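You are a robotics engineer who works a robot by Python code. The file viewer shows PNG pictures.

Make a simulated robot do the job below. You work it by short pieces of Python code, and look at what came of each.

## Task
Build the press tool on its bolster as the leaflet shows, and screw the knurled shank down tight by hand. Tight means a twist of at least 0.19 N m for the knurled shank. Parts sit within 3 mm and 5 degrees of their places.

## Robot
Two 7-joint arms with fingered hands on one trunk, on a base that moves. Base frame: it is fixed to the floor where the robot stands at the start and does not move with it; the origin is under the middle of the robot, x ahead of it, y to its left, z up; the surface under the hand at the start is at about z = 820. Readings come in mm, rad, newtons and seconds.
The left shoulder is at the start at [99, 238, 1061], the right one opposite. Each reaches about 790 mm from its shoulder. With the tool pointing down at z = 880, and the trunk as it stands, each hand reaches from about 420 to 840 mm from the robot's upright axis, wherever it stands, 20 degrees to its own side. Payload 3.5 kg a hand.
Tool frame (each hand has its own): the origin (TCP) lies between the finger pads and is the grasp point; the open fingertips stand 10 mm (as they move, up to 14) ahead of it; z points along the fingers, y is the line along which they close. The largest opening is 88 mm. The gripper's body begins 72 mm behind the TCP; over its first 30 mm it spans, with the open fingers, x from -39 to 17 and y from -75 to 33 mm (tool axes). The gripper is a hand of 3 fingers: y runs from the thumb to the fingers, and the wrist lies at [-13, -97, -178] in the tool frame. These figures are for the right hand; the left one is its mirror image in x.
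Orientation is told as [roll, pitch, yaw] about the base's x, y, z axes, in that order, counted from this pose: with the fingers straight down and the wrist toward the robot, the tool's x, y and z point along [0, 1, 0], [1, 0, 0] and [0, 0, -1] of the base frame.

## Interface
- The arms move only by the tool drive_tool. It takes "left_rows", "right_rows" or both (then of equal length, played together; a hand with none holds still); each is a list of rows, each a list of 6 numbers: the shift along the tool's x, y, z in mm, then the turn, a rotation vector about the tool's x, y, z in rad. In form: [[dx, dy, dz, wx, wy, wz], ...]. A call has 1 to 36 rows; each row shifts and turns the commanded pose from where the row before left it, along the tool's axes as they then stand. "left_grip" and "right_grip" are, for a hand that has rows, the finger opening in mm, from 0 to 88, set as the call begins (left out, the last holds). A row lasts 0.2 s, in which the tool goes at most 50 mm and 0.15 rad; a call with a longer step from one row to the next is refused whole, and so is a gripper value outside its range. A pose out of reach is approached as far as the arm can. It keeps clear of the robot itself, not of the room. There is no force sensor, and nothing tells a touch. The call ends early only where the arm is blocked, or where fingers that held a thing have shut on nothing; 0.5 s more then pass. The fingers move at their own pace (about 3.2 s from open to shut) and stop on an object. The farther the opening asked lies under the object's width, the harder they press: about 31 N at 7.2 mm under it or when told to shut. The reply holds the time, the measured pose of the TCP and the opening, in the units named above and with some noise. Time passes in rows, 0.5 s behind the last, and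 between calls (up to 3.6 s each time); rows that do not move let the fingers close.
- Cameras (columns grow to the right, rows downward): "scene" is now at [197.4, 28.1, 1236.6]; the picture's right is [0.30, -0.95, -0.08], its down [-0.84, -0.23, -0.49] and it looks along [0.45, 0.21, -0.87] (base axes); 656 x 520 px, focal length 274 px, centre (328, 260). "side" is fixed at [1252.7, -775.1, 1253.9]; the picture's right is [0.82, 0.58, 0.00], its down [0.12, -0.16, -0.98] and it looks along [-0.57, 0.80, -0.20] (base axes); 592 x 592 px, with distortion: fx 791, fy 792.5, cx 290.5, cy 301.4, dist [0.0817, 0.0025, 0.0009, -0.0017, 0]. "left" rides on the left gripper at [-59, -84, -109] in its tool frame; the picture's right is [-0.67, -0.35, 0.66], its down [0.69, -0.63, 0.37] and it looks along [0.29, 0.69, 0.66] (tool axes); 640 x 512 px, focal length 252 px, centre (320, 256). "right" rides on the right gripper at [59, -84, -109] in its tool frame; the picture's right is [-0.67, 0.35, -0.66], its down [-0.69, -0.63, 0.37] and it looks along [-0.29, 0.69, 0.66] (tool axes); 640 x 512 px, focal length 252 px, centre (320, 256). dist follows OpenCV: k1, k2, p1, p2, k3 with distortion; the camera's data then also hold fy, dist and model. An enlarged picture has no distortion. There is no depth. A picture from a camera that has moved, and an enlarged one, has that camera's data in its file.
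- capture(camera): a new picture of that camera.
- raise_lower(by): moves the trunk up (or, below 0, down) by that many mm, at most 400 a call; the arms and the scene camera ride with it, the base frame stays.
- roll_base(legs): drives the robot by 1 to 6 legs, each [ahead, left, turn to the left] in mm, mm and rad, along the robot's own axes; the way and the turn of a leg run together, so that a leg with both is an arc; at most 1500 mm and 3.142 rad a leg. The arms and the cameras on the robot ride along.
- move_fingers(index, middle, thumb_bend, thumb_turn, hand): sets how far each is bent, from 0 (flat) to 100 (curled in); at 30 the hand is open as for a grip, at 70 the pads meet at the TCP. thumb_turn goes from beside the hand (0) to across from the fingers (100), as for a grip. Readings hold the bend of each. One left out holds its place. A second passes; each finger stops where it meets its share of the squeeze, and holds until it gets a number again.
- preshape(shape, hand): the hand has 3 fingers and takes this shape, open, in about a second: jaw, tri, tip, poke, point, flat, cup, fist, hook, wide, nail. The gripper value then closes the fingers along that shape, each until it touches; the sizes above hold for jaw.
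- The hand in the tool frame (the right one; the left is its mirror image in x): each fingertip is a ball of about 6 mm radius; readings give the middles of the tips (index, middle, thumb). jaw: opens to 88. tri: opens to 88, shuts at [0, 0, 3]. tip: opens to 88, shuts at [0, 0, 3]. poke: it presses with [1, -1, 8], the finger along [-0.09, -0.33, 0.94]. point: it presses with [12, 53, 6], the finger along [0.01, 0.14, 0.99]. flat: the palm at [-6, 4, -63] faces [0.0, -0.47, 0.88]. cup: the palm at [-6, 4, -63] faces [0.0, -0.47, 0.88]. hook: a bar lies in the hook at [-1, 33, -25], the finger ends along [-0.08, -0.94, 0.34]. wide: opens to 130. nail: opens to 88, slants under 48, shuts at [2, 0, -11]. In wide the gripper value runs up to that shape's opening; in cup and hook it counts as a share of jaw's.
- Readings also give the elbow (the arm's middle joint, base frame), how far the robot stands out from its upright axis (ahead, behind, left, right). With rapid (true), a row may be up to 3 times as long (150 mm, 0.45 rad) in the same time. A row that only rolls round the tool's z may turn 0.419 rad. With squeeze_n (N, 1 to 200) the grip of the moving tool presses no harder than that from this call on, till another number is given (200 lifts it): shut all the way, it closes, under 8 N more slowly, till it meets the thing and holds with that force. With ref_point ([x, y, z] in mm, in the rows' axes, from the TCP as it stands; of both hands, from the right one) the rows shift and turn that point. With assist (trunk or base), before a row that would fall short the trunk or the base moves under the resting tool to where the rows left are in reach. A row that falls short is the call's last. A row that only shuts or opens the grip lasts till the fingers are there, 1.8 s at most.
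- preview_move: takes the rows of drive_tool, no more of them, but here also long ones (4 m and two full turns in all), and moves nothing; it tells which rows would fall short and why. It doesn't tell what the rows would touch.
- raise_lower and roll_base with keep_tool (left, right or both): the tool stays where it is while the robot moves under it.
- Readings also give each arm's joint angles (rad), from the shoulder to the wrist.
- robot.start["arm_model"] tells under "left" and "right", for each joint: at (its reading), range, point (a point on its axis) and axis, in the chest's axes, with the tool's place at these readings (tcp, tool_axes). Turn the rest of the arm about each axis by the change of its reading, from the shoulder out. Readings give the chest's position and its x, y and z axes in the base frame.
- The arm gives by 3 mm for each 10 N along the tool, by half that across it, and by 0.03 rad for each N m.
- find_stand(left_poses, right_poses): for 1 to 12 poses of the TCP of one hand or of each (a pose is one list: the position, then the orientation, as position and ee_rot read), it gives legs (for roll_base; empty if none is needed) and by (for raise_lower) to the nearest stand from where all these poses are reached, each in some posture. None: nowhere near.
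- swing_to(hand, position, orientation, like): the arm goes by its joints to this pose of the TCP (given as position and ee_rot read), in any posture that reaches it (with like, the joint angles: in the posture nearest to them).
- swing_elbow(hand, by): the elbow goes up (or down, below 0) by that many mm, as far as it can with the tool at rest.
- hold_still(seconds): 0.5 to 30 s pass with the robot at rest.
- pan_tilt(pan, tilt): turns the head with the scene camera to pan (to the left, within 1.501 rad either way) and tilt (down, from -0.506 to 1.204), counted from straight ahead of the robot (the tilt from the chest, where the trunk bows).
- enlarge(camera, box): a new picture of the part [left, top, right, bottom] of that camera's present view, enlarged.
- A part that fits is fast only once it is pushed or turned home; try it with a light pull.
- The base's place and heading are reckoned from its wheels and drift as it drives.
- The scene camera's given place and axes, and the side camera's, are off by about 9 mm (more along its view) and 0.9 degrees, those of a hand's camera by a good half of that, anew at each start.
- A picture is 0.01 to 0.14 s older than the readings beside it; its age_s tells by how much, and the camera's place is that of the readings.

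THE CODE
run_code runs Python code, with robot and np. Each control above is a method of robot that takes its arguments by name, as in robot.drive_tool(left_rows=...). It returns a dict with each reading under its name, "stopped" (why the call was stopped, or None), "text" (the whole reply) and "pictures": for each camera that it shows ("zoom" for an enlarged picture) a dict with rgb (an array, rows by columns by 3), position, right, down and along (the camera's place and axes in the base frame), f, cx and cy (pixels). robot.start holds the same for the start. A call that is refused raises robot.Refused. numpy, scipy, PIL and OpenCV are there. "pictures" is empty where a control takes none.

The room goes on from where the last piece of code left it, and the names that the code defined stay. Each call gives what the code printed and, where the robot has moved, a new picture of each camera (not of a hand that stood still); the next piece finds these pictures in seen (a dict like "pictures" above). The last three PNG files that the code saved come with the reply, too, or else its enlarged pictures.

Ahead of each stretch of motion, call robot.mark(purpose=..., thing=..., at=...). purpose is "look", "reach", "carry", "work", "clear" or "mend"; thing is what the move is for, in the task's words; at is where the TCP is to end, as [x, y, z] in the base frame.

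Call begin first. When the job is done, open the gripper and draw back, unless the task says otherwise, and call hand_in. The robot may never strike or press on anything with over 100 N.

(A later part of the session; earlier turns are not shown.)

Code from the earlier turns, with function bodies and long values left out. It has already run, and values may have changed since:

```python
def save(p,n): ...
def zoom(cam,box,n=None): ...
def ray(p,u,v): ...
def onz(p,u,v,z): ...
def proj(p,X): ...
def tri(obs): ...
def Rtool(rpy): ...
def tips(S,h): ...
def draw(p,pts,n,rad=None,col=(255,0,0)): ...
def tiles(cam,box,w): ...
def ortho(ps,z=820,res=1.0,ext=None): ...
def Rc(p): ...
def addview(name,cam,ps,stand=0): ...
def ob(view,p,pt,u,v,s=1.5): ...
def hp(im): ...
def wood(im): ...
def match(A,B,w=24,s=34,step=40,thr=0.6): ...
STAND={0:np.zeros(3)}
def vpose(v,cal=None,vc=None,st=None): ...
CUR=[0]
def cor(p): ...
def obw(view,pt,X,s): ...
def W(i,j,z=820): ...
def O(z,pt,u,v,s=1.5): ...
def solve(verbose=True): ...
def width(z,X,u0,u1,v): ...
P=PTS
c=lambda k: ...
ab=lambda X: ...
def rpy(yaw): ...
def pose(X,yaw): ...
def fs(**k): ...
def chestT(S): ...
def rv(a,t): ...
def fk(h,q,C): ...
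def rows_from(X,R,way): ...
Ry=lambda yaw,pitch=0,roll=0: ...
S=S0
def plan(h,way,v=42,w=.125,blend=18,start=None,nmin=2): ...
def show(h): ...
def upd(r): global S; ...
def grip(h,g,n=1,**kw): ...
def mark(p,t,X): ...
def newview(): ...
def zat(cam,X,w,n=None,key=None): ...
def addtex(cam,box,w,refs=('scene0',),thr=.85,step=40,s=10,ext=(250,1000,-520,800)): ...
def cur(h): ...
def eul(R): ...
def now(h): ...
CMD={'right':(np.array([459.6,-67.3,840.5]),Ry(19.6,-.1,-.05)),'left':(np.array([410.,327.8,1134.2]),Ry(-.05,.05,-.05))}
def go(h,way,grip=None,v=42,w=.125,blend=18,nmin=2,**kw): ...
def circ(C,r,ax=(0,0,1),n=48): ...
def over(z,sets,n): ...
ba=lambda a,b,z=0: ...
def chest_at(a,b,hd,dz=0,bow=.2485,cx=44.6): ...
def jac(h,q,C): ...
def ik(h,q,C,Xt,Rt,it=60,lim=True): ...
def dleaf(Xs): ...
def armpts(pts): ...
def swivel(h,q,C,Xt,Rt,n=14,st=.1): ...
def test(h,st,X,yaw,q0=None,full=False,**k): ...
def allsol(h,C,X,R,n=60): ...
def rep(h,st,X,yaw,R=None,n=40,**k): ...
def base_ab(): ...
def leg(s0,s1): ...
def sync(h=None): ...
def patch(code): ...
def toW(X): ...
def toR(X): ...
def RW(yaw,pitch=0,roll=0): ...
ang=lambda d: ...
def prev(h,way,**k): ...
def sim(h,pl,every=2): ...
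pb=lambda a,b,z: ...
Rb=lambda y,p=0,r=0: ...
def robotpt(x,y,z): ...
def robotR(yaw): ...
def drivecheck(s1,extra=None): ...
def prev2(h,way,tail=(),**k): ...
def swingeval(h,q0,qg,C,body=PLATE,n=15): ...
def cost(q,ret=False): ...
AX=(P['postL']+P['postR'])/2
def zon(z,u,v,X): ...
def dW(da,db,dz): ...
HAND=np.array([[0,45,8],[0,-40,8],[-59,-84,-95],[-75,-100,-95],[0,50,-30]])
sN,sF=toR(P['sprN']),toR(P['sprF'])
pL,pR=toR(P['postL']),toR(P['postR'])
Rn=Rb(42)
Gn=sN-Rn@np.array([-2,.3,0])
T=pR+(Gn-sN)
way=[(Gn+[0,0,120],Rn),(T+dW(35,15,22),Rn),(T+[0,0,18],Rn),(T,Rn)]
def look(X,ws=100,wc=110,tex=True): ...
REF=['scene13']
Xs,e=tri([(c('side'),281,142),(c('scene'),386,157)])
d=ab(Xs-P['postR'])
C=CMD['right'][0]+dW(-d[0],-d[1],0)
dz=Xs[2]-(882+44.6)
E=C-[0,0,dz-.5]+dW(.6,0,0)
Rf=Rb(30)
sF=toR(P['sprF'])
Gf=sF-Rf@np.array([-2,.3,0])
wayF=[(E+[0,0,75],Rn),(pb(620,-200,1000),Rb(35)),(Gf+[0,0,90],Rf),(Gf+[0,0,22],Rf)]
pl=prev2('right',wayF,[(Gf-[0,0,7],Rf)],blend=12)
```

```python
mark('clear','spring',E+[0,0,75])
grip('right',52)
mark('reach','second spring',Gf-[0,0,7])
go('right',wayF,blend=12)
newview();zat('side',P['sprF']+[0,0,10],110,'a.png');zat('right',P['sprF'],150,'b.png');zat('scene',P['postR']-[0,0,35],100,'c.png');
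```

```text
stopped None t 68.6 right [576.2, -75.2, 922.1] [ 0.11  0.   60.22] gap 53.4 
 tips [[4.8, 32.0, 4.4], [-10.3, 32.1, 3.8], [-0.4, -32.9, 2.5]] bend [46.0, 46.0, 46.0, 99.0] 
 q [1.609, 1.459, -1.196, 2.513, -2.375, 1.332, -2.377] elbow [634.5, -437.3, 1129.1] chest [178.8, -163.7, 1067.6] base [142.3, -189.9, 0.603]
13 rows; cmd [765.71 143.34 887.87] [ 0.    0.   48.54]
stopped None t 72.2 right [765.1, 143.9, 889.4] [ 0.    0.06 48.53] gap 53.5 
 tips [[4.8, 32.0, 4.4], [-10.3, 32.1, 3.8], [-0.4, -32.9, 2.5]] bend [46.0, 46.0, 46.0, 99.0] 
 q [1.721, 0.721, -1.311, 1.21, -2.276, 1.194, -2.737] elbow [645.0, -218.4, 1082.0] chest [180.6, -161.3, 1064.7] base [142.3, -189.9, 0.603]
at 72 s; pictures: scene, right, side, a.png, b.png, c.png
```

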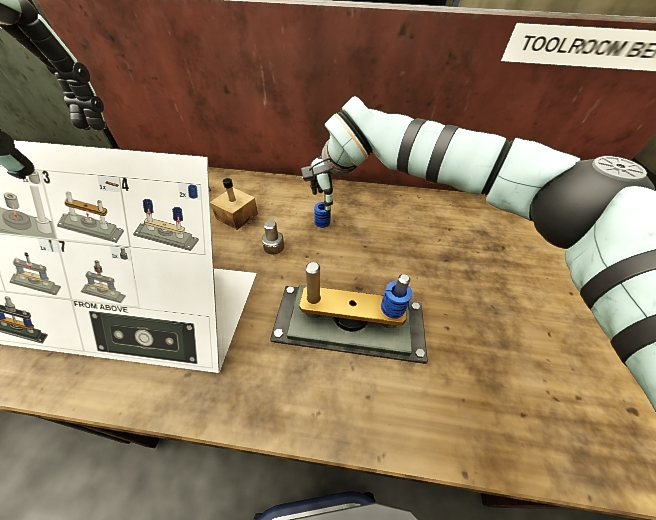

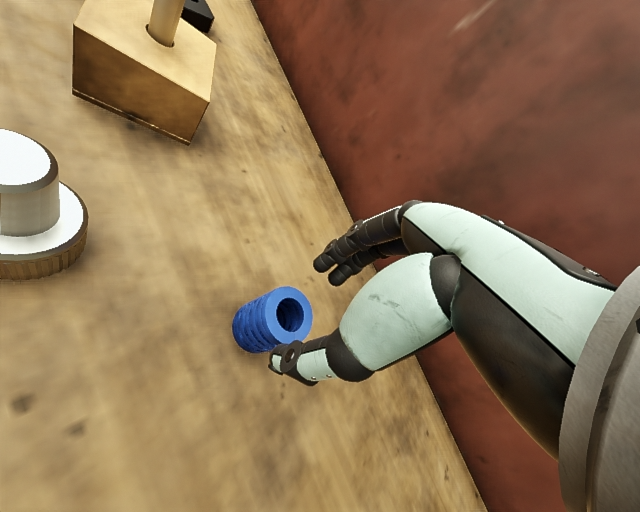

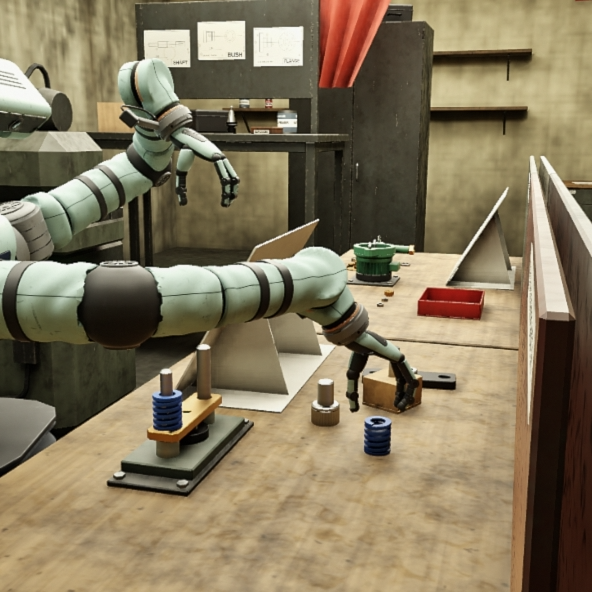

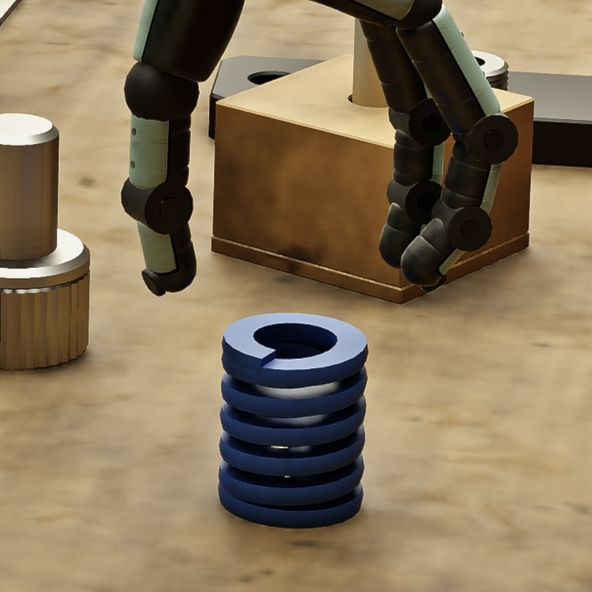

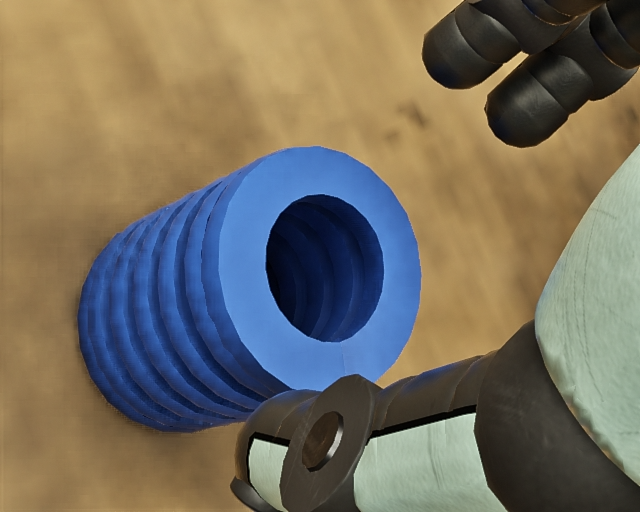

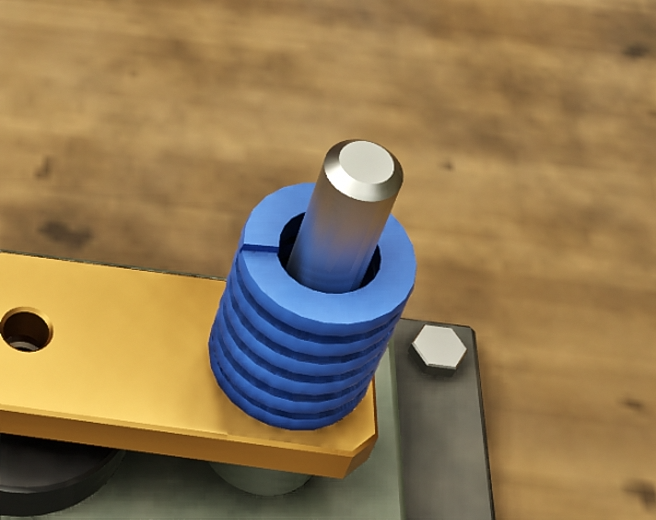

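```python
go('right',[(Gf-[0,0,8],Rf)],v=14)
grip('right',20,squeeze_n=14)
assert 24<S['right_finger_gap']<36
pL=toR(P['postL']);T=pL+(Gf-sF)+dW(.5,.5,0);T[2]=1003
way=[(Gf+[0,0,100],Rf),(T+dW(45,5,24),Rf),(T+[0,0,18],Rf),(T,Rf)]
pl=prev2('right',way,[(T-[0,0,40],Rf),(T-[0,0,85],Rf)],v=36,blend=12)
mark('carry','second spring',[T[0],T[1],920])
go('right',way,v=36,blend=12)
look(P['postL']+[0,0,15]);zat('left',P['postL']+[0,0,15],130,'b.png');
```

```text
5 rows; cmd [765.71 143.34 857.87] [ 0.    0.   48.54]
stopped None t 73.7 right [765.2, 140.8, 858.2] [ 0.06  0.06 48.53] gap 53.5 
 tips [[4.8, 32.0, 4.4], [-10.3, 32.1, 3.8], [-0.4, -32.9, 2.5]] bend [46.0, 46.0, 46.0, 99.0] 
 q [1.672, 0.705, -1.323, 1.206, -2.304, 1.143, -2.697] elbow [650.8, -220.4, 1064.3] chest [180.6, -161.4, 1064.7] base [142.3, -189.9, 0.603]
stopped None t 75.0 right [765.5, 142.4, 858.8] [ 0.06  0.06 48.53] gap 30.4 
 tips [[6.4, 19.5, 2.5], [-9.2, 20.8, 3.4], [0.0, -23.5, 2.2]] bend [57.0, 56.0, 55.0, 100.0] 
 q [1.672, 0.702, -1.325, 1.204, -2.304, 1.143, -2.697] elbow [650.8, -220.4, 1064.3] chest [180.8, -161.2, 1064.6] base [142.3, -189.9, 0.603]
13 every row is in reach
13 rows; cmd [ 535.2    42.45 1003.  ] [ 0.    0.   48.54]
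stopped None t 78.1 right [535.2, 40.7, 1003.9] [-0.06  0.06 48.41] gap 29.4 
 tips [[6.4, 19.5, 2.5], [-9.4, 21.0, 4.0], [1.3, -22.8, 1.9]] bend [57.0, 57.0, 55.0, 100.0] 
 q [2.033, 0.981, -1.26, 2.196, -2.361, 1.745, -2.203] elbow [640.5, -281.2, 1183.7] chest [180.5, -161.5, 1064.2] base [142.3, -189.9, 0.603]
scene24 scene13 12 [ 0.24 -0.08]
table z 821.29 median res 0.24 1229
scene [-1.92  2.91  4.48] [ 1.2  -0.53  0.33]
side [ 3.82 -4.21 -0.57] [-0.55 -0.29 -0.49]
left [-5.28 -0.61 -8.18] [ 0.14 -0.02 -0.17]
right [ 1.01 -1.31  3.92] [-0.45  0.27 -0.15]
stand 1 [-6.48 -8.67] -1.1057018575607305
stand 2 [-20.26  -4.47] 0.9602040950974502
outliers [('left0', 'leftt0', np.float64(3.2))] 12
at 78 s; pictures: scene, right, side, a.png, c.png, b.png
```

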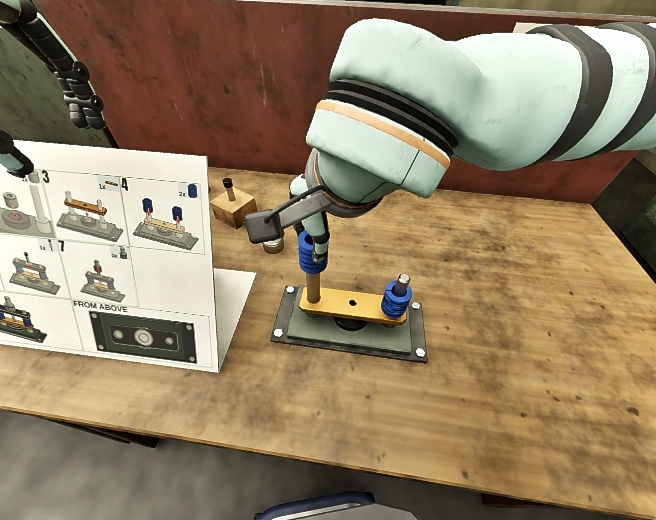

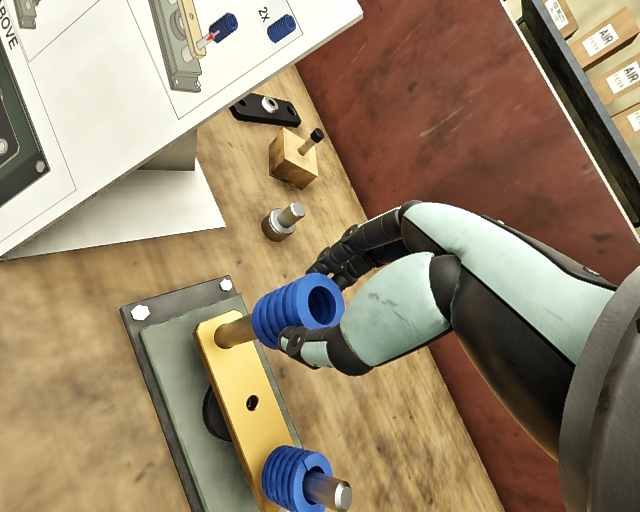

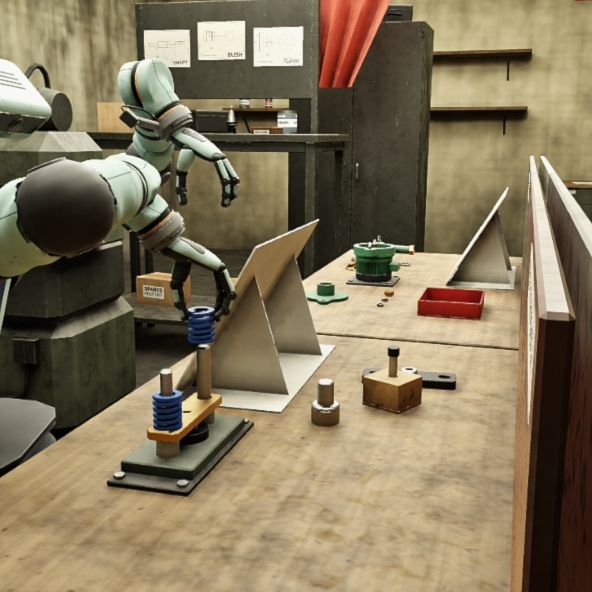

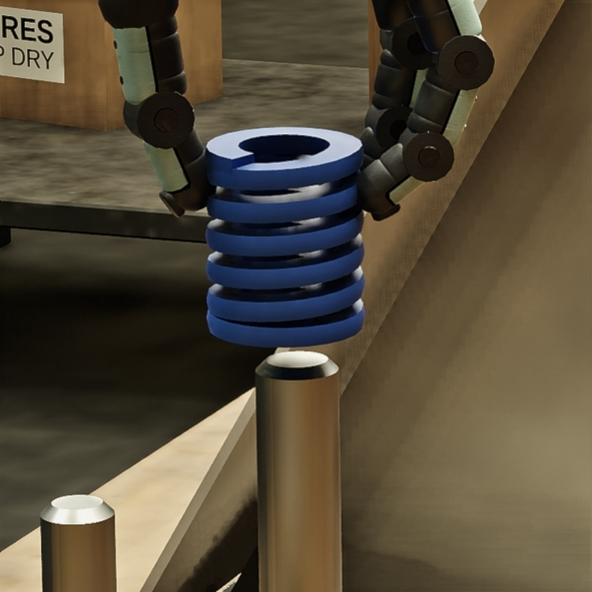

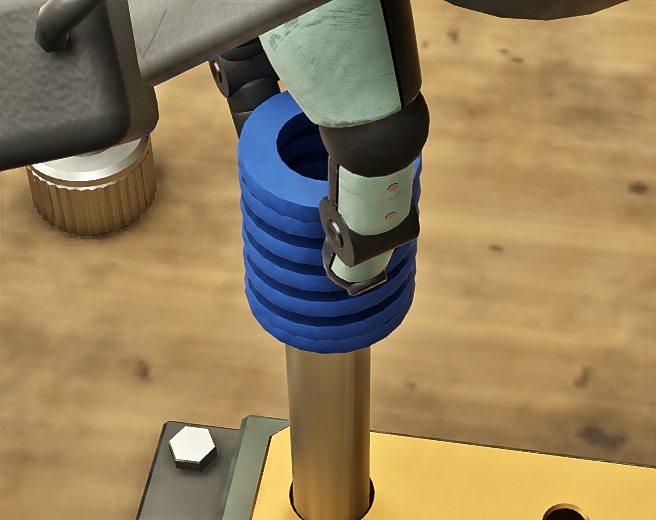

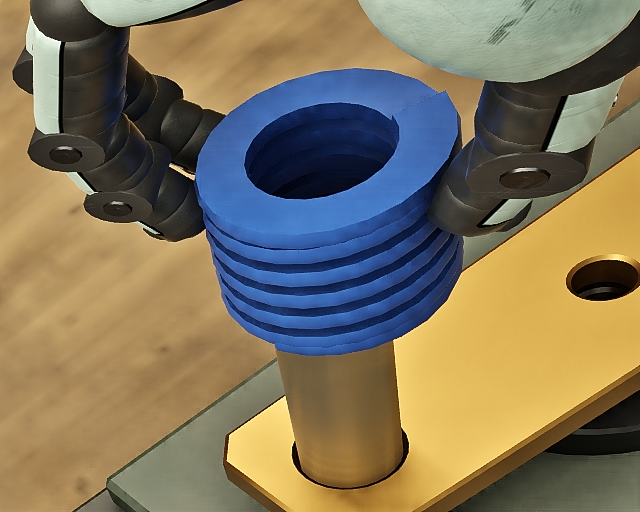

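```python
Xs,e=tri([(c('side'),284.5,148),(c('scene'),330,145)]);d0=ab(Xs-P['postL']);print(d0,e)
Xb,e=tri([(c('side'),286,325),(c('scene'),330,287)]);d=ab(Xb-P['postL']);print(d,e);d=(d+d0)/2;assert np.hypot(*d[:2])<4.5
C=CMD['right'][0]+dW(-d[0],-d[1],0);dz=Xs[2]-(882+44.6)
go('right',[(C-[0,0,3],Rf),(C-[0,0,22],Rf)],v=6,blend=.5)
newview();zat('side',P['postL'],100,'a.png');zat('scene',P['postL'],110,'b.png');print(dz)
```

```text
[-1.79 -1.48 52.95] [0.23 0.23]
[-2.29 -1.    9.13] [0.3 0.3]
6 rows; cmd [536.75  44.28 981.  ] [ 0.    0.   48.54]
stopped None t 79.5 right [536.0, 42.8, 982.6] [ 0.11  0.   48.47] gap 29.4 
 tips [[6.4, 19.5, 2.5], [-9.4, 21.0, 4.0], [1.3, -22.8, 1.9]] bend [57.0, 57.0, 55.0, 100.0] 
 q [1.993, 0.965, -1.292, 2.206, -2.412, 1.717, -2.168] elbow [642.3, -277.8, 1169.5] chest [180.2, -161.6, 1064.2] base [142.3, -189.9, 0.603]
85.32241671568806
at 80 s; pictures: scene, right, side, a.png, b.png
```

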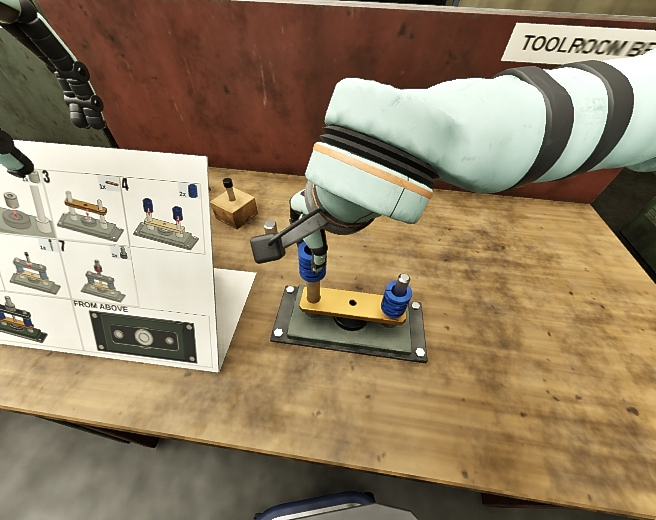

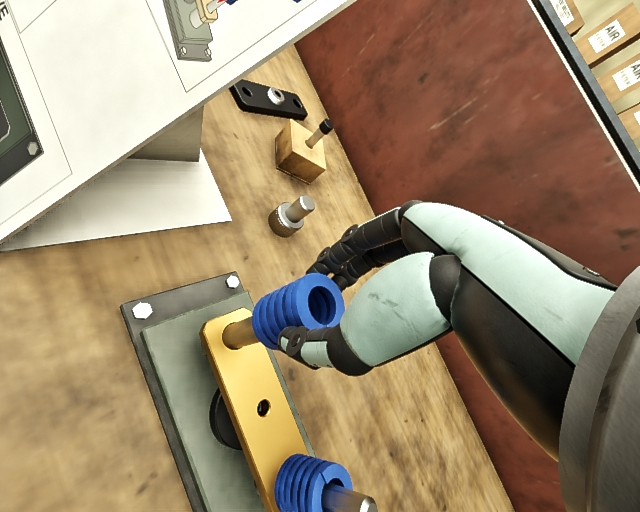

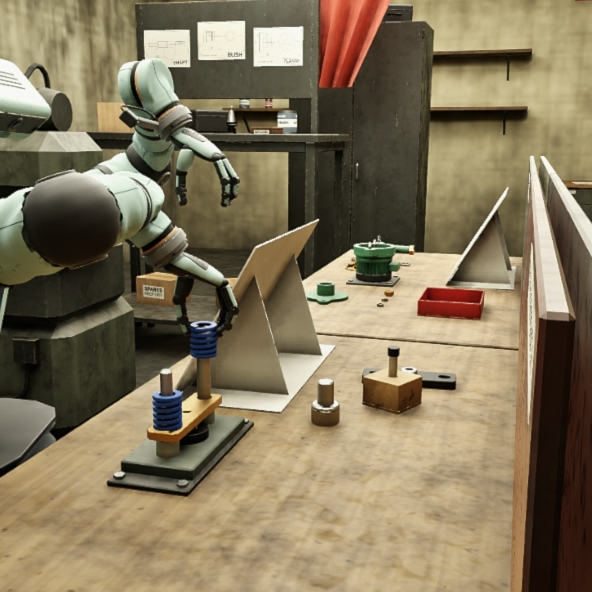

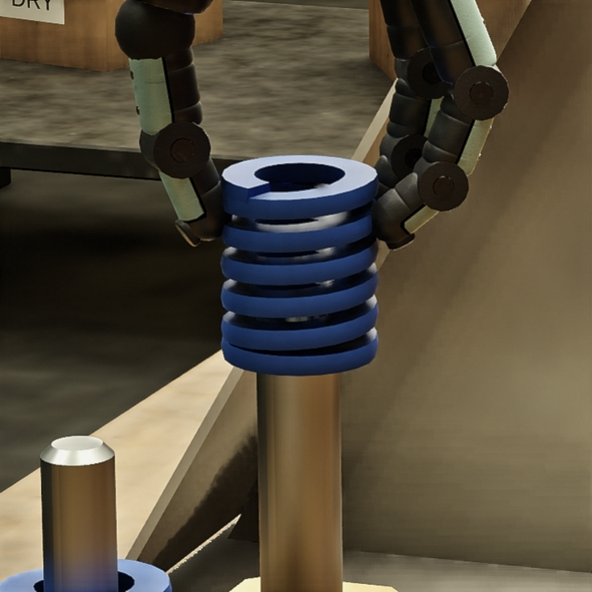

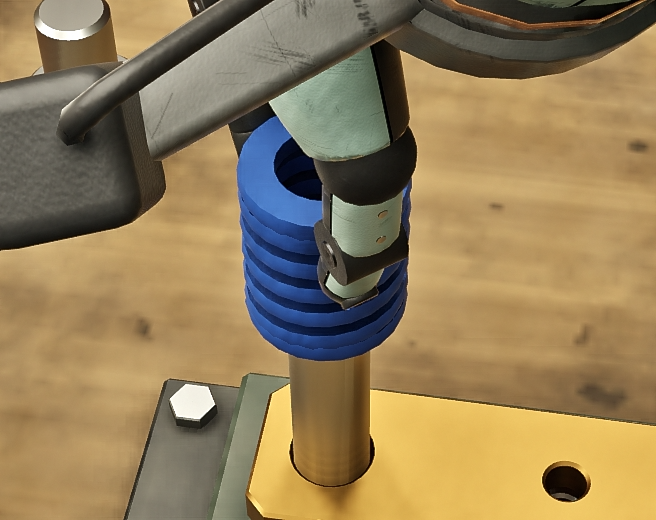

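```python
E=C-[0,0,dz-.5]+dW(0,-.6,0)
go('right',[(E,Rf)],v=14)
newview();zat('side',P['postL']-[0,0,35],110,'a.png');zat('left',P['postL']-[0,0,35],130,'b.png');
wayP=[(E+[0,0,90],Rf),(robotpt(450,-330,1100),robotR(-5))]
pl=prev2('right',wayP,blend=12)
```

```text
7 rows; cmd [536.94  43.71 918.18] [ 0.    0.   48.54]
stopped None t 81.2 right [536.5, 43.6, 919.4] [ 0.   -0.11 48.47] gap 29.1 
 tips [[6.4, 19.5, 2.5], [-10.6, 19.8, 3.5], [1.1, -24.8, 2.7]] bend [57.0, 57.0, 55.0, 100.0] 
 q [1.885, 0.925, -1.393, 2.251, -2.581, 1.66, -2.056] elbow [649.9, -267.5, 1138.9] chest [180.2, -161.4, 1064.2] base [142.3, -189.9, 0.603]
12 every row is in reach
at 81 s; pictures: scene, right, side, a.png, b.png
```

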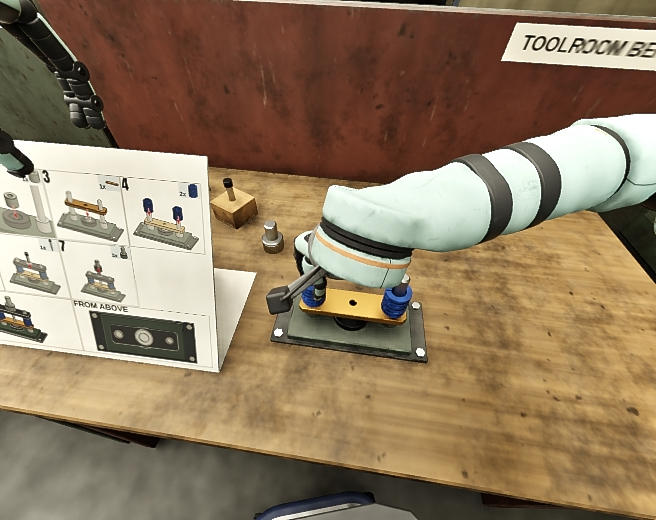

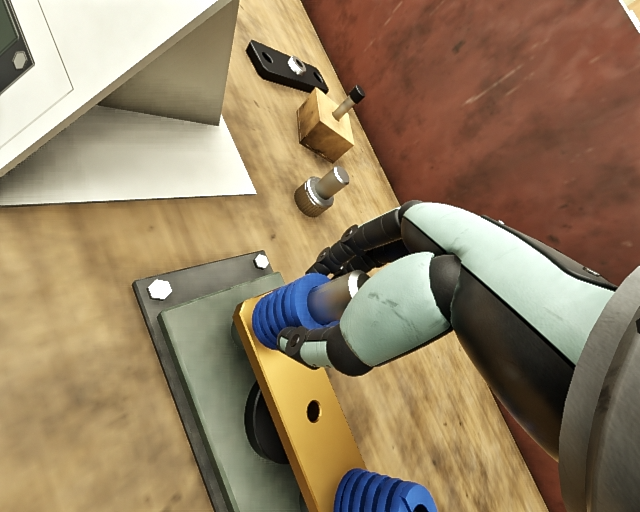

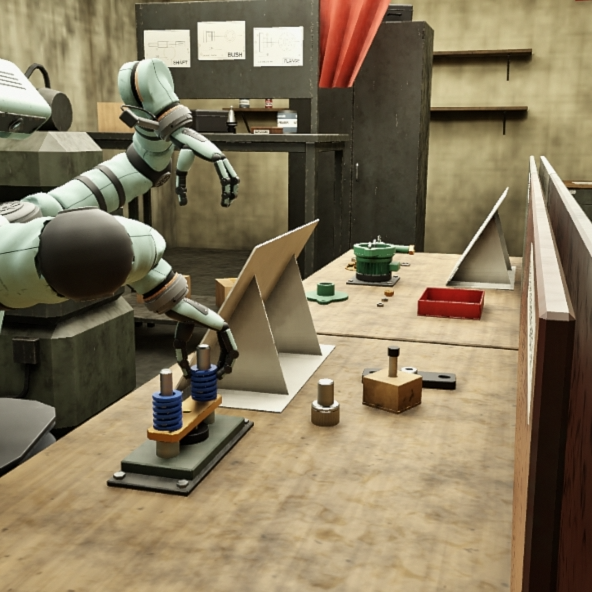

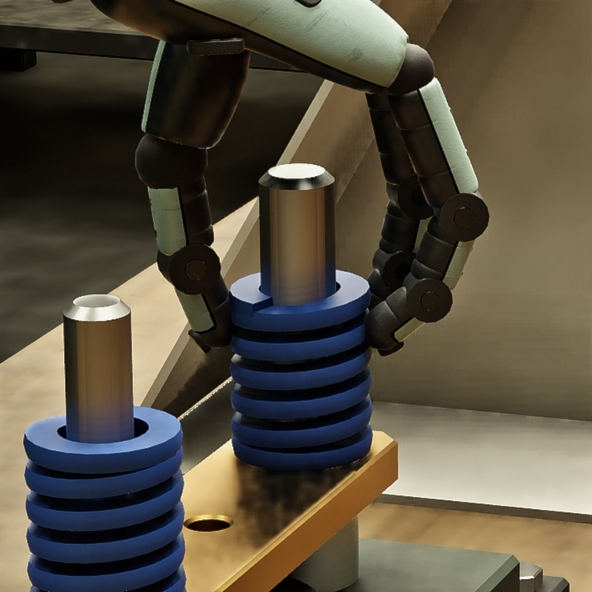

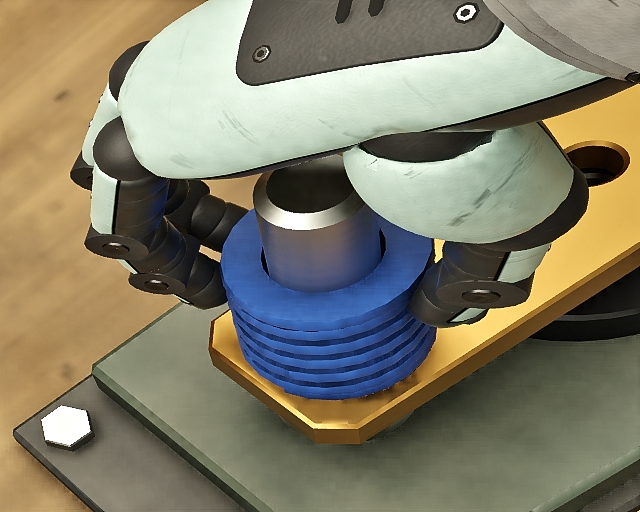

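```python
mark('clear','second spring',wayP[-1][0])
grip('right',52)
go('right',wayP,blend=12)
L=drivecheck((45,440,-54))
newview();zat('scene',AX-[0,0,45],150,'a.png');zat('side',AX-[0,0,55],130,'b.png');
for st in [(45,440,-54),(45,460,-58)]: rep('left',st,np.r_[P['boss'][:2],832],-84.3,n=30)
```

```text
stopped None t 82.5 right [536.6, 43.7, 919.2] [ 0.    0.   48.47] gap 52.1 
 tips [[4.3, 31.6, 3.7], [-9.6, 32.4, 2.9], [0.7, -33.4, 3.2]] bend [46.0, 46.0, 47.0, 99.0] 
 q [1.885, 0.923, -1.393, 2.25, -2.581, 1.662, -2.054] elbow [649.9, -267.5, 1138.9] chest [180.3, -161.6, 1064.2] base [142.3, -190.0, 0.603]
12 rows; cmd [ 700.09 -206.5  1100.  ] [ 0.    0.   29.55]
stopped None t 86.1 right [700.9, -206.7, 1100.7] [ 0.17  0.06 29.45] gap 52.0 
 tips [[4.3, 31.6, 3.7], [-9.6, 32.4, 2.9], [0.1, -32.8, 3.3]] bend [46.0, 46.0, 47.0, 99.0] 
 q [1.965, 1.878, -1.122, 2.138, -2.016, 1.742, -2.82] elbow [552.9, -528.3, 1181.4] chest [178.3, -163.1, 1067.1] base [142.3, -189.9, 0.603]
[  54. -223.] 16 {'leftarm': 261, 'lefthand': 82, 'rightarm': 463, 'righthand': 328} edge gap 27 leg 436
[   8. -147.] 7 {'leftarm': 267, 'lefthand': 86, 'rightarm': 468, 'righthand': 329} edge gap 78 leg 392
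[-26. -66.] -1 {'leftarm': 269, 'lefthand': 83, 'rightarm': 476, 'righthand': 332} edge gap 118 leg 346
[-47.  19.] -10 {'leftarm': 241, 'lefthand': 78, 'rightarm': 486, 'righthand': 335} edge gap 130 leg 299
[-55. 107.] -19 {'leftarm': 203, 'lefthand': 74, 'rightarm': 498, 'righthand': 338} edge gap 133 leg 250
[-49. 195.] -28 {'leftarm': 165, 'lefthand': 69, 'rightarm': 509, 'righthand': 343} edge gap 126 leg 201
[-31. 281.] -36 {'leftarm': 135, 'lefthand': 63, 'rightarm': 521, 'righthand': 349} edge gap 107 leg 149
[  1. 364.] -45 {'leftarm': 115, 'lefthand': 59, 'rightarm': 534, 'righthand': 358} edge gap 81 leg 93
[ 45. 440.] -54 {'leftarm': 98, 'lefthand': 55, 'rightarm': 535, 'righthand': 368} edge gap 48 leg 34
hands at end [array([ 427.,  173., 1138.]), array([  43., -119., 1090.])]
(45, 440, -54) {} 22
     [-1.12  2.52  0.6   1.12 -2.86 -0.69 -1.1 ] el [ 562.  474. 1152.] clear 80 margin 0.00
     [ 1.37  1.52 -1.41  1.34  2.39 -0.8  -0.45] el [ 594.  538. 1094.] clear 105 margin 0.47
     [ 0.92  1.39 -0.67  1.32  2.08 -1.08 -0.22] el [ 591.  550. 1030.] clear 111 margin 0.78
     [ 2.    1.42 -2.37  1.33 -0.38  0.59  1.88] el [ 585.  494. 1158.] clear 89 margin 0.19
     [ 1.44  1.52 -1.51  1.34 -1.11  0.77  2.26] el [ 593.  535. 1101.] clear 103 margin 0.75
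     [ 0.87  1.35 -0.56  1.32 -1.73  1.14  2.33] el [ 589.  550. 1017.] clear 111 margin 0.68
(45, 460, -58) {} 19
     [ 1.56  1.58 -1.72  1.35  2.54 -0.7  -0.56] el [ 595.  529. 1117.] clear 100 margin 0.32
     [ 1.74  0.33  1.99  1.35 -0.27 -1.95 -1.2 ] el [ 476.  252. 1049.] clear 5 margin 0.58
     [ 0.69  1.26 -0.23  1.32  1.91 -1.3  -0.11] el [587. 547. 985.] clear 110 margin 0.95
     [ 2.09  1.43 -2.57  1.33 -0.18  0.57  1.75] el [ 584.  483. 1170.] clear 90 margin 0.00
     [ 1.34  1.58 -1.41  1.35 -1.13  0.77  2.28] el [ 597.  538. 1099.] clear 105 margin 0.72
     [ 0.81  1.43 -0.58  1.33 -1.64  1.07  2.35] el [ 595.  553. 1031.] clear 114 margin 0.65
at 86 s; pictures: scene, right, side, a.png, b.png
```

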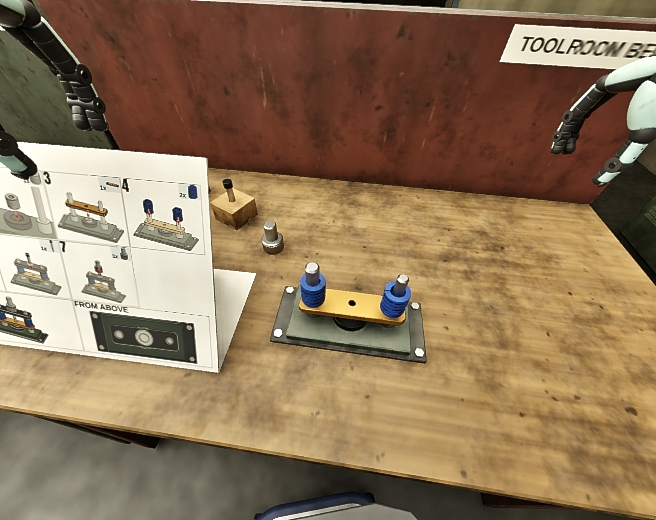

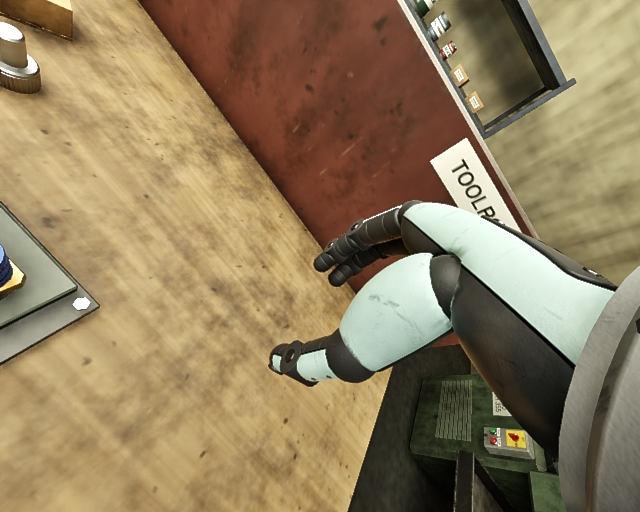

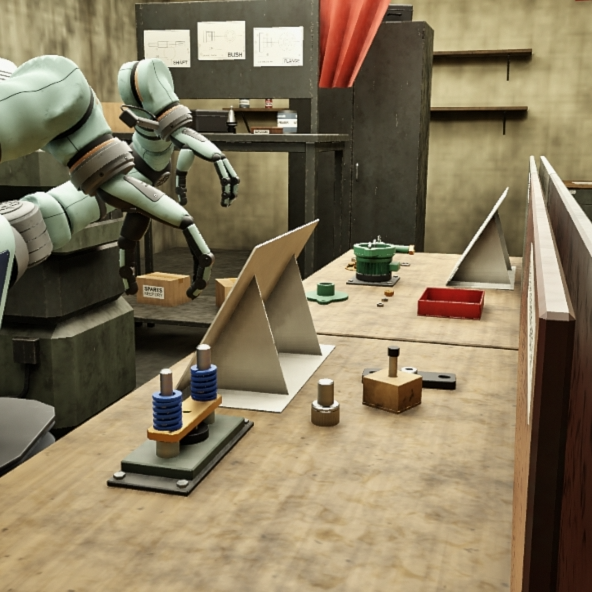

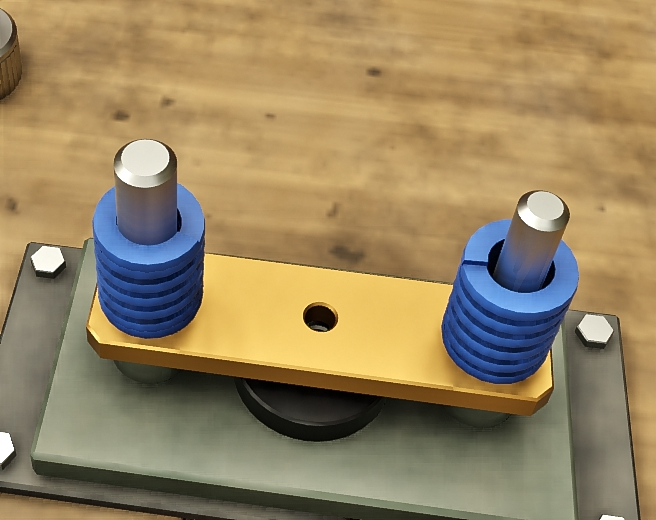

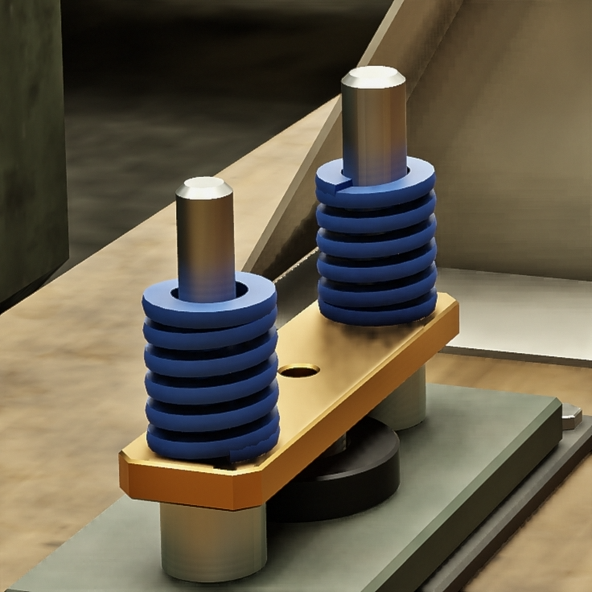

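```python
q0=np.array(S['left_joint angles']);yT=ang(P['topB']-P['boss'])-90;print(yT)
for st in [(45,440,-54),(45,420,-49)]:
  Cb=chest_at(*st)
  for zt in (880,960):
    Xt=np.r_[P['boss'][:2],zt];q,e,pts=ik('left',[.92,1.39,-.67,1.32,2.08,-1.08,-.22],Cb,Xt,Ry(yT))
    for k,qq,pts in swivel('left',q,Cb,Xt,Ry(yT),n=6)[::2]:
        o=[]
        for t in np.linspace(0,1,21):
            X,R,pp,_=fk('left',q0+(qq-q0)*t,Cb);o.append([dleaf(armpts(pp)).min(),dleaf(X+HAND@R.T).min(),ab(X)[0]])
        o=np.array(o);print(st,zt,qq,ab(pts[3]).round(),o.min(0)[:2].round(),o[-1,0].round(),o[:,2].max().round())
```

```text
-64.71882319006104
(45, 440, -54) 880 [ 1.47  1.56 -1.41  1.36  2.4  -0.91 -0.36] [ 590.  544. 1113.] [83.  0.] 111.0 751.0
(45, 440, -54) 880 [ 1.26  1.54 -1.11  1.36  2.29 -1.   -0.27] [ 592.  550. 1092.] [77.  5.] 114.0 751.0
(45, 440, -54) 880 [ 1.07  1.48 -0.81  1.35  2.19 -1.11 -0.19] [ 593.  552. 1067.] [70.  2.] 114.0 751.0
(45, 440, -54) 880 [ 0.92  1.39 -0.52  1.34  2.07 -1.26 -0.11] [ 592.  551. 1035.] [62.  8.] 112.0 751.0
(45, 440, -54) 880 [ 0.83  1.25 -0.25  1.33  1.95 -1.45 -0.03] [587. 541. 998.] [51.  4.] 105.0 751.0
(45, 440, -54) 880 [ 0.8   1.09 -0.    1.33  1.83 -1.68  0.03] [579. 521. 960.] [38.  4.] 91.0 751.0
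(45, 440, -54) 960 [ 1.65  1.6  -1.42  1.34  2.44 -1.13 -0.23] [ 585.  547. 1140.] [91.  6.] 119.0 751.0
(45, 440, -54) 960 [ 1.44  1.58 -1.11  1.33  2.36 -1.21 -0.15] [ 588.  549. 1120.] [85.  2.] 116.0 751.0
(45, 440, -54) 960 [ 1.24  1.53 -0.81  1.32  2.27 -1.32 -0.08] [ 592.  548. 1096.] [78.  0.] 113.0 751.0
(45, 440, -54) 960 [ 1.09  1.44 -0.51  1.31  2.17 -1.46  0.01] [ 594.  543. 1067.] [69.  1.] 107.0 751.0
(45, 440, -54) 960 [ 0.99  1.31 -0.24  1.31  2.06 -1.65  0.09] [ 594.  529. 1032.] [57. 10.] 97.0 751.0
(45, 440, -54) 960 [ 0.96  1.14  0.01  1.31  1.95 -1.88  0.18] [590. 505. 998.] [42. 25.] 80.0 751.0
(45, 420, -49) 880 [ 1.53  1.47 -1.44  1.33  2.39 -0.94 -0.36] [ 586.  542. 1109.] [94.  2.] 110.0 751.0
(45, 420, -49) 880 [ 1.34  1.44 -1.14  1.32  2.28 -1.04 -0.27] [ 587.  547. 1085.] [89.  3.] 113.0 751.0
(45, 420, -49) 880 [ 1.17  1.38 -0.85  1.32  2.16 -1.16 -0.19] [ 587.  549. 1057.] [82.  0.] 112.0 751.0
(45, 420, -49) 880 [ 1.02  1.29 -0.56  1.31  2.04 -1.32 -0.11] [ 585.  545. 1024.] [73.  2.] 108.0 751.0
(45, 420, -49) 880 [ 0.94  1.15 -0.28  1.3   1.92 -1.52 -0.03] [580. 533. 988.] [62.  1.] 99.0 751.0
(45, 420, -49) 880 [ 0.9   0.99 -0.03  1.3   1.8  -1.74  0.02] [571. 509. 953.] [47. 14.] 83.0 751.0
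(45, 420, -49) 960 [ 1.71  1.5  -1.45  1.3   2.45 -1.14 -0.24] [ 580.  544. 1139.] [103.   1.] 117.0 751.0
(45, 420, -49) 960 [ 1.51  1.48 -1.15  1.3   2.35 -1.24 -0.16] [ 584.  546. 1116.] [97.  4.] 114.0 751.0
(45, 420, -49) 960 [ 1.33  1.42 -0.84  1.29  2.25 -1.36 -0.08] [ 588.  544. 1089.] [89.  4.] 110.0 751.0
(45, 420, -49) 960 [ 1.19  1.33 -0.55  1.28  2.14 -1.52  0.01] [ 589.  536. 1058.] [79. 14.] 104.0 751.0
(45, 420, -49) 960 [ 1.09  1.2  -0.28  1.28  2.02 -1.71  0.09] [ 588.  521. 1025.] [66. 24.] 91.0 751.0
(45, 420, -49) 960 [ 1.06  1.04 -0.03  1.27  1.91 -1.94  0.17] [583. 494. 993.] [50. 38.] 73.0 751.0
at 86 s; pictures: none, as the robot has not moved
```

```python
L=drivecheck((42,428,-50))
mark('reach','top plate',np.r_[P['boss'][:2],832])
upd(robot.roll_base(legs=[L]));print(S['stopped'],S['robot x, y, heading'])
STAND[3]=STAND[1].copy();CUR[0]=3;sync();show('left')
newview()
addtex('left',[270,0,640,512],190,refs=('scene0','left8'),s=35,step=50)
addtex('right',[0,0,390,230],200,refs=('scene0',),s=35,step=60)
solve(False);print(base_ab())
zat('left',P['boss'],150,'a.png');
```

```text
[  54. -223.] 16 {'leftarm': 261, 'lefthand': 82, 'rightarm': 463, 'righthand': 328} edge gap 27 leg 436
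[  11. -148.] 8 {'leftarm': 266, 'lefthand': 86, 'rightarm': 464, 'righthand': 325} edge gap 75 leg 391
[-21. -68.] 0 {'leftarm': 268, 'lefthand': 81, 'rightarm': 468, 'righthand': 324} edge gap 114 leg 344
[-41.  15.] -9 {'leftarm': 244, 'lefthand': 76, 'rightarm': 474, 'righthand': 323} edge gap 125 leg 296
[-48. 101.] -17 {'leftarm': 207, 'lefthand': 71, 'rightarm': 482, 'righthand': 323} edge gap 127 leg 246
[-44. 187.] -25 {'leftarm': 171, 'lefthand': 64, 'rightarm': 490, 'righthand': 324} edge gap 121 leg 196
[-27. 271.] -33 {'leftarm': 142, 'lefthand': 59, 'rightarm': 499, 'righthand': 327} edge gap 103 leg 145
[  2. 352.] -42 {'leftarm': 124, 'lefthand': 54, 'rightarm': 510, 'righthand': 332} edge gap 77 leg 90
[ 42. 428.] -50 {'leftarm': 109, 'lefthand': 52, 'rightarm': 522, 'righthand': 340} edge gap 45 leg 33
hands at end [array([ 441.,  188., 1138.]), array([  79., -129., 1090.])]
None [-83.4, 428.2, -0.52]
stopped None t 89.7 left [376.8, 343.4, 1148.1] [ -0.11  -0.06 -41.71] gap 58.9 
 tips [[-5.2, 35.3, 4.5], [9.0, 35.3, 3.0], [0.2, -35.3, 2.7]] bend [44.0, 43.0, 44.0, 99.0] 
 q [2.0, 1.292, -0.812, 2.072, 2.391, -2.131, 1.813] elbow [391.2, 658.7, 1197.7] chest [-41.8, 408.4, 1066.9] base [-83.4, 428.2, -0.52]
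left28 scene0 53 [-25.88  -7.4 ]
left28 left8 29 [-25.84  -7.32]
right28 scene0 39 [-27.44  -8.79]
table z 821.31 median res 0.21 1471
scene [-1.96  2.9   4.54] [ 1.21 -0.53  0.33]
side [ 3.76 -4.23 -0.58] [-0.56 -0.28 -0.49]
left [-5.38 -0.54 -8.17] [ 0.14 -0.03 -0.17]
right [ 1.05 -1.28  4.01] [-0.45  0.29 -0.14]
stand 1 [-6.52 -8.65] -1.1116135677620604
stand 2 [-20.28  -4.5 ] 0.9557161451493005
stand 3 [-32.97 -14.53] -1.2337575651395754
outliers [('left0', 'leftt0', np.float64(3.2))] 12
[ 37.67 427.3  -50.53]
at 90 s; pictures: scene, right, left, side, a.png
```

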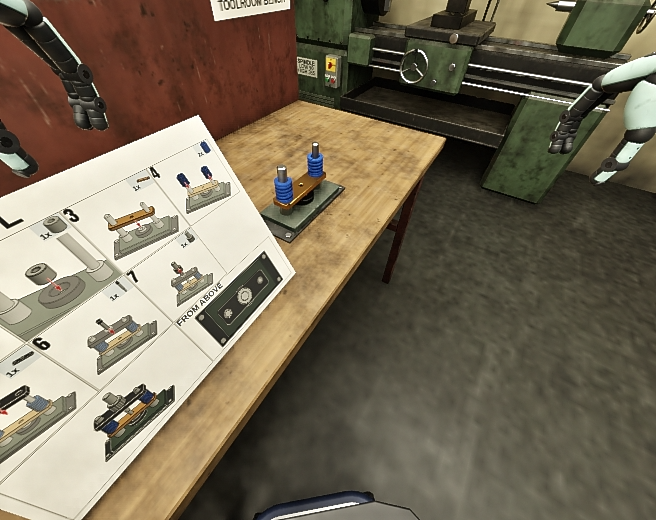

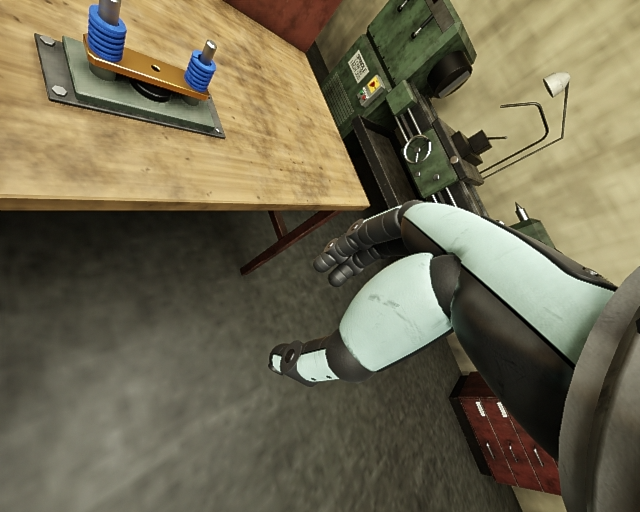

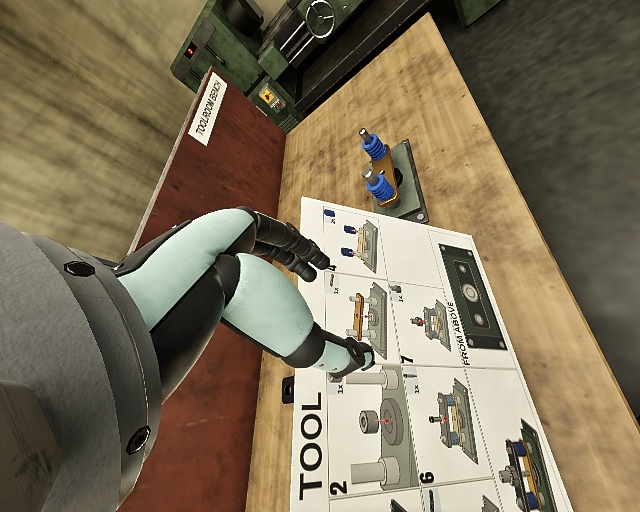

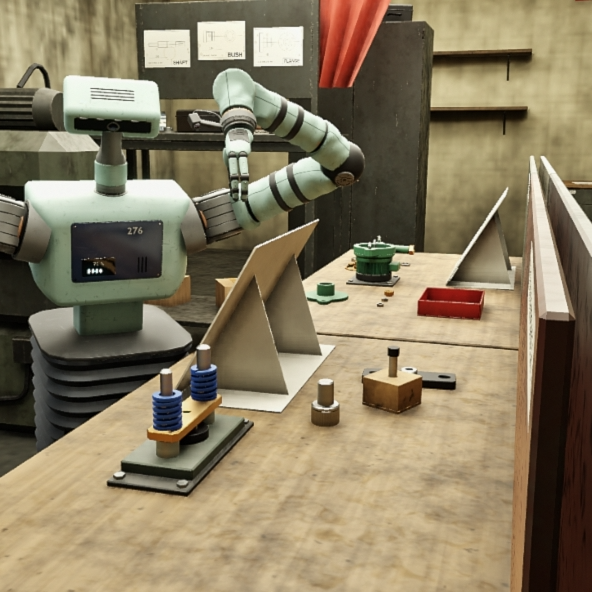

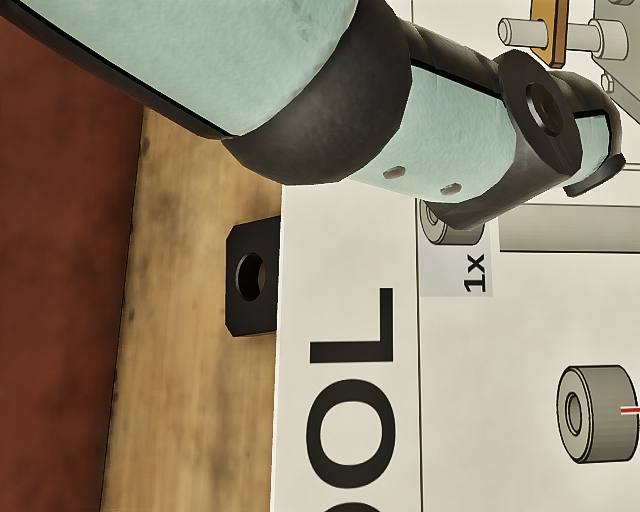

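```python
yT=ang(P['topB']-P['boss'])-90;Rt=RW(yT);Gt=toR(P['boss'])+Rt@np.array([-1.5,0,0])
way=[(pb(690,260,1150),Rb(-78)),(Gt+[0,0,120],Rt),(Gt+[0,0,25],Rt)]
pl=prev2('left',way,[(Gt-[0,0,15],Rt)],blend=30);sim('left',pl+[(Gt-[0,0,15],Rt)],1);print([int(dleaf(toW(X+HAND@R.T)).min()) for X,R in pl])
print(ab(P['blk1']),ab(onz(c('l2'),327,267,868.4)))
```

```text
16 every row is in reach
0 0.000 [ 1.95  1.31 -0.78  2.06  2.37 -2.12  1.76] el [ 567.  482. 1190.] clear 105
1 0.000 [ 1.86  1.36 -0.71  2.02  2.36 -2.09  1.61] el [ 572.  500. 1177.] clear 105
2 0.000 [ 1.75  1.42 -0.62  1.96  2.35 -2.06  1.41] el [ 576.  520. 1162.] clear 110
3 0.000 [ 1.64  1.46 -0.55  1.87  2.34 -2.03  1.22] el [ 577.  536. 1151.] clear 116
4 0.000 [ 1.56  1.48 -0.48  1.76  2.34 -2.01  1.03] el [ 578.  546. 1142.] clear 121
5 0.000 [ 1.51  1.48 -0.44  1.63  2.35 -2.02  0.86] el [ 578.  549. 1136.] clear 121
6 0.000 [ 1.48  1.47 -0.41  1.49  2.36 -2.04  0.7 ] el [ 580.  547. 1130.] clear 118
7 0.000 [ 1.43  1.44 -0.37  1.4   2.33 -2.03  0.57] el [ 583.  542. 1120.] clear 113
8 0.000 [ 1.33  1.41 -0.33  1.38  2.27 -1.96  0.46] el [ 585.  541. 1102.] clear 109
9 0.000 [ 1.24  1.36 -0.3   1.37  2.2  -1.89  0.37] el [ 587.  538. 1081.] clear 106
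10 0.000 [ 1.17  1.31 -0.27  1.35  2.13 -1.83  0.27] el [ 588.  533. 1060.] clear 102
11 0.000 [ 1.11  1.25 -0.26  1.31  2.06 -1.77  0.17] el [ 587.  526. 1040.] clear 97
12 0.000 [ 1.05  1.2  -0.24  1.28  2.   -1.7   0.09] el [ 585.  523. 1019.] clear 94
13 0.000 [ 0.97  1.16 -0.23  1.29  1.94 -1.62  0.03] el [581. 526. 998.] clear 96
14 0.000 [ 0.91  1.13 -0.22  1.29  1.89 -1.56 -0.02] el [577. 528. 983.] clear 97
15 0.000 [ 0.9   1.12 -0.21  1.29  1.88 -1.54 -0.04] el [575. 529. 978.] clear 98
16 0.000 [ 0.84  1.07 -0.21  1.27  1.81 -1.47 -0.11] el [569. 529. 958.] clear 98
[88, 68, 54, 54, 68, 96, 128, 149, 132, 116, 111, 118, 132, 150, 164, 169]
[786.27 112.71 868.87] [723.94 141.74 868.4 ]
at 90 s; pictures: scene, side
```

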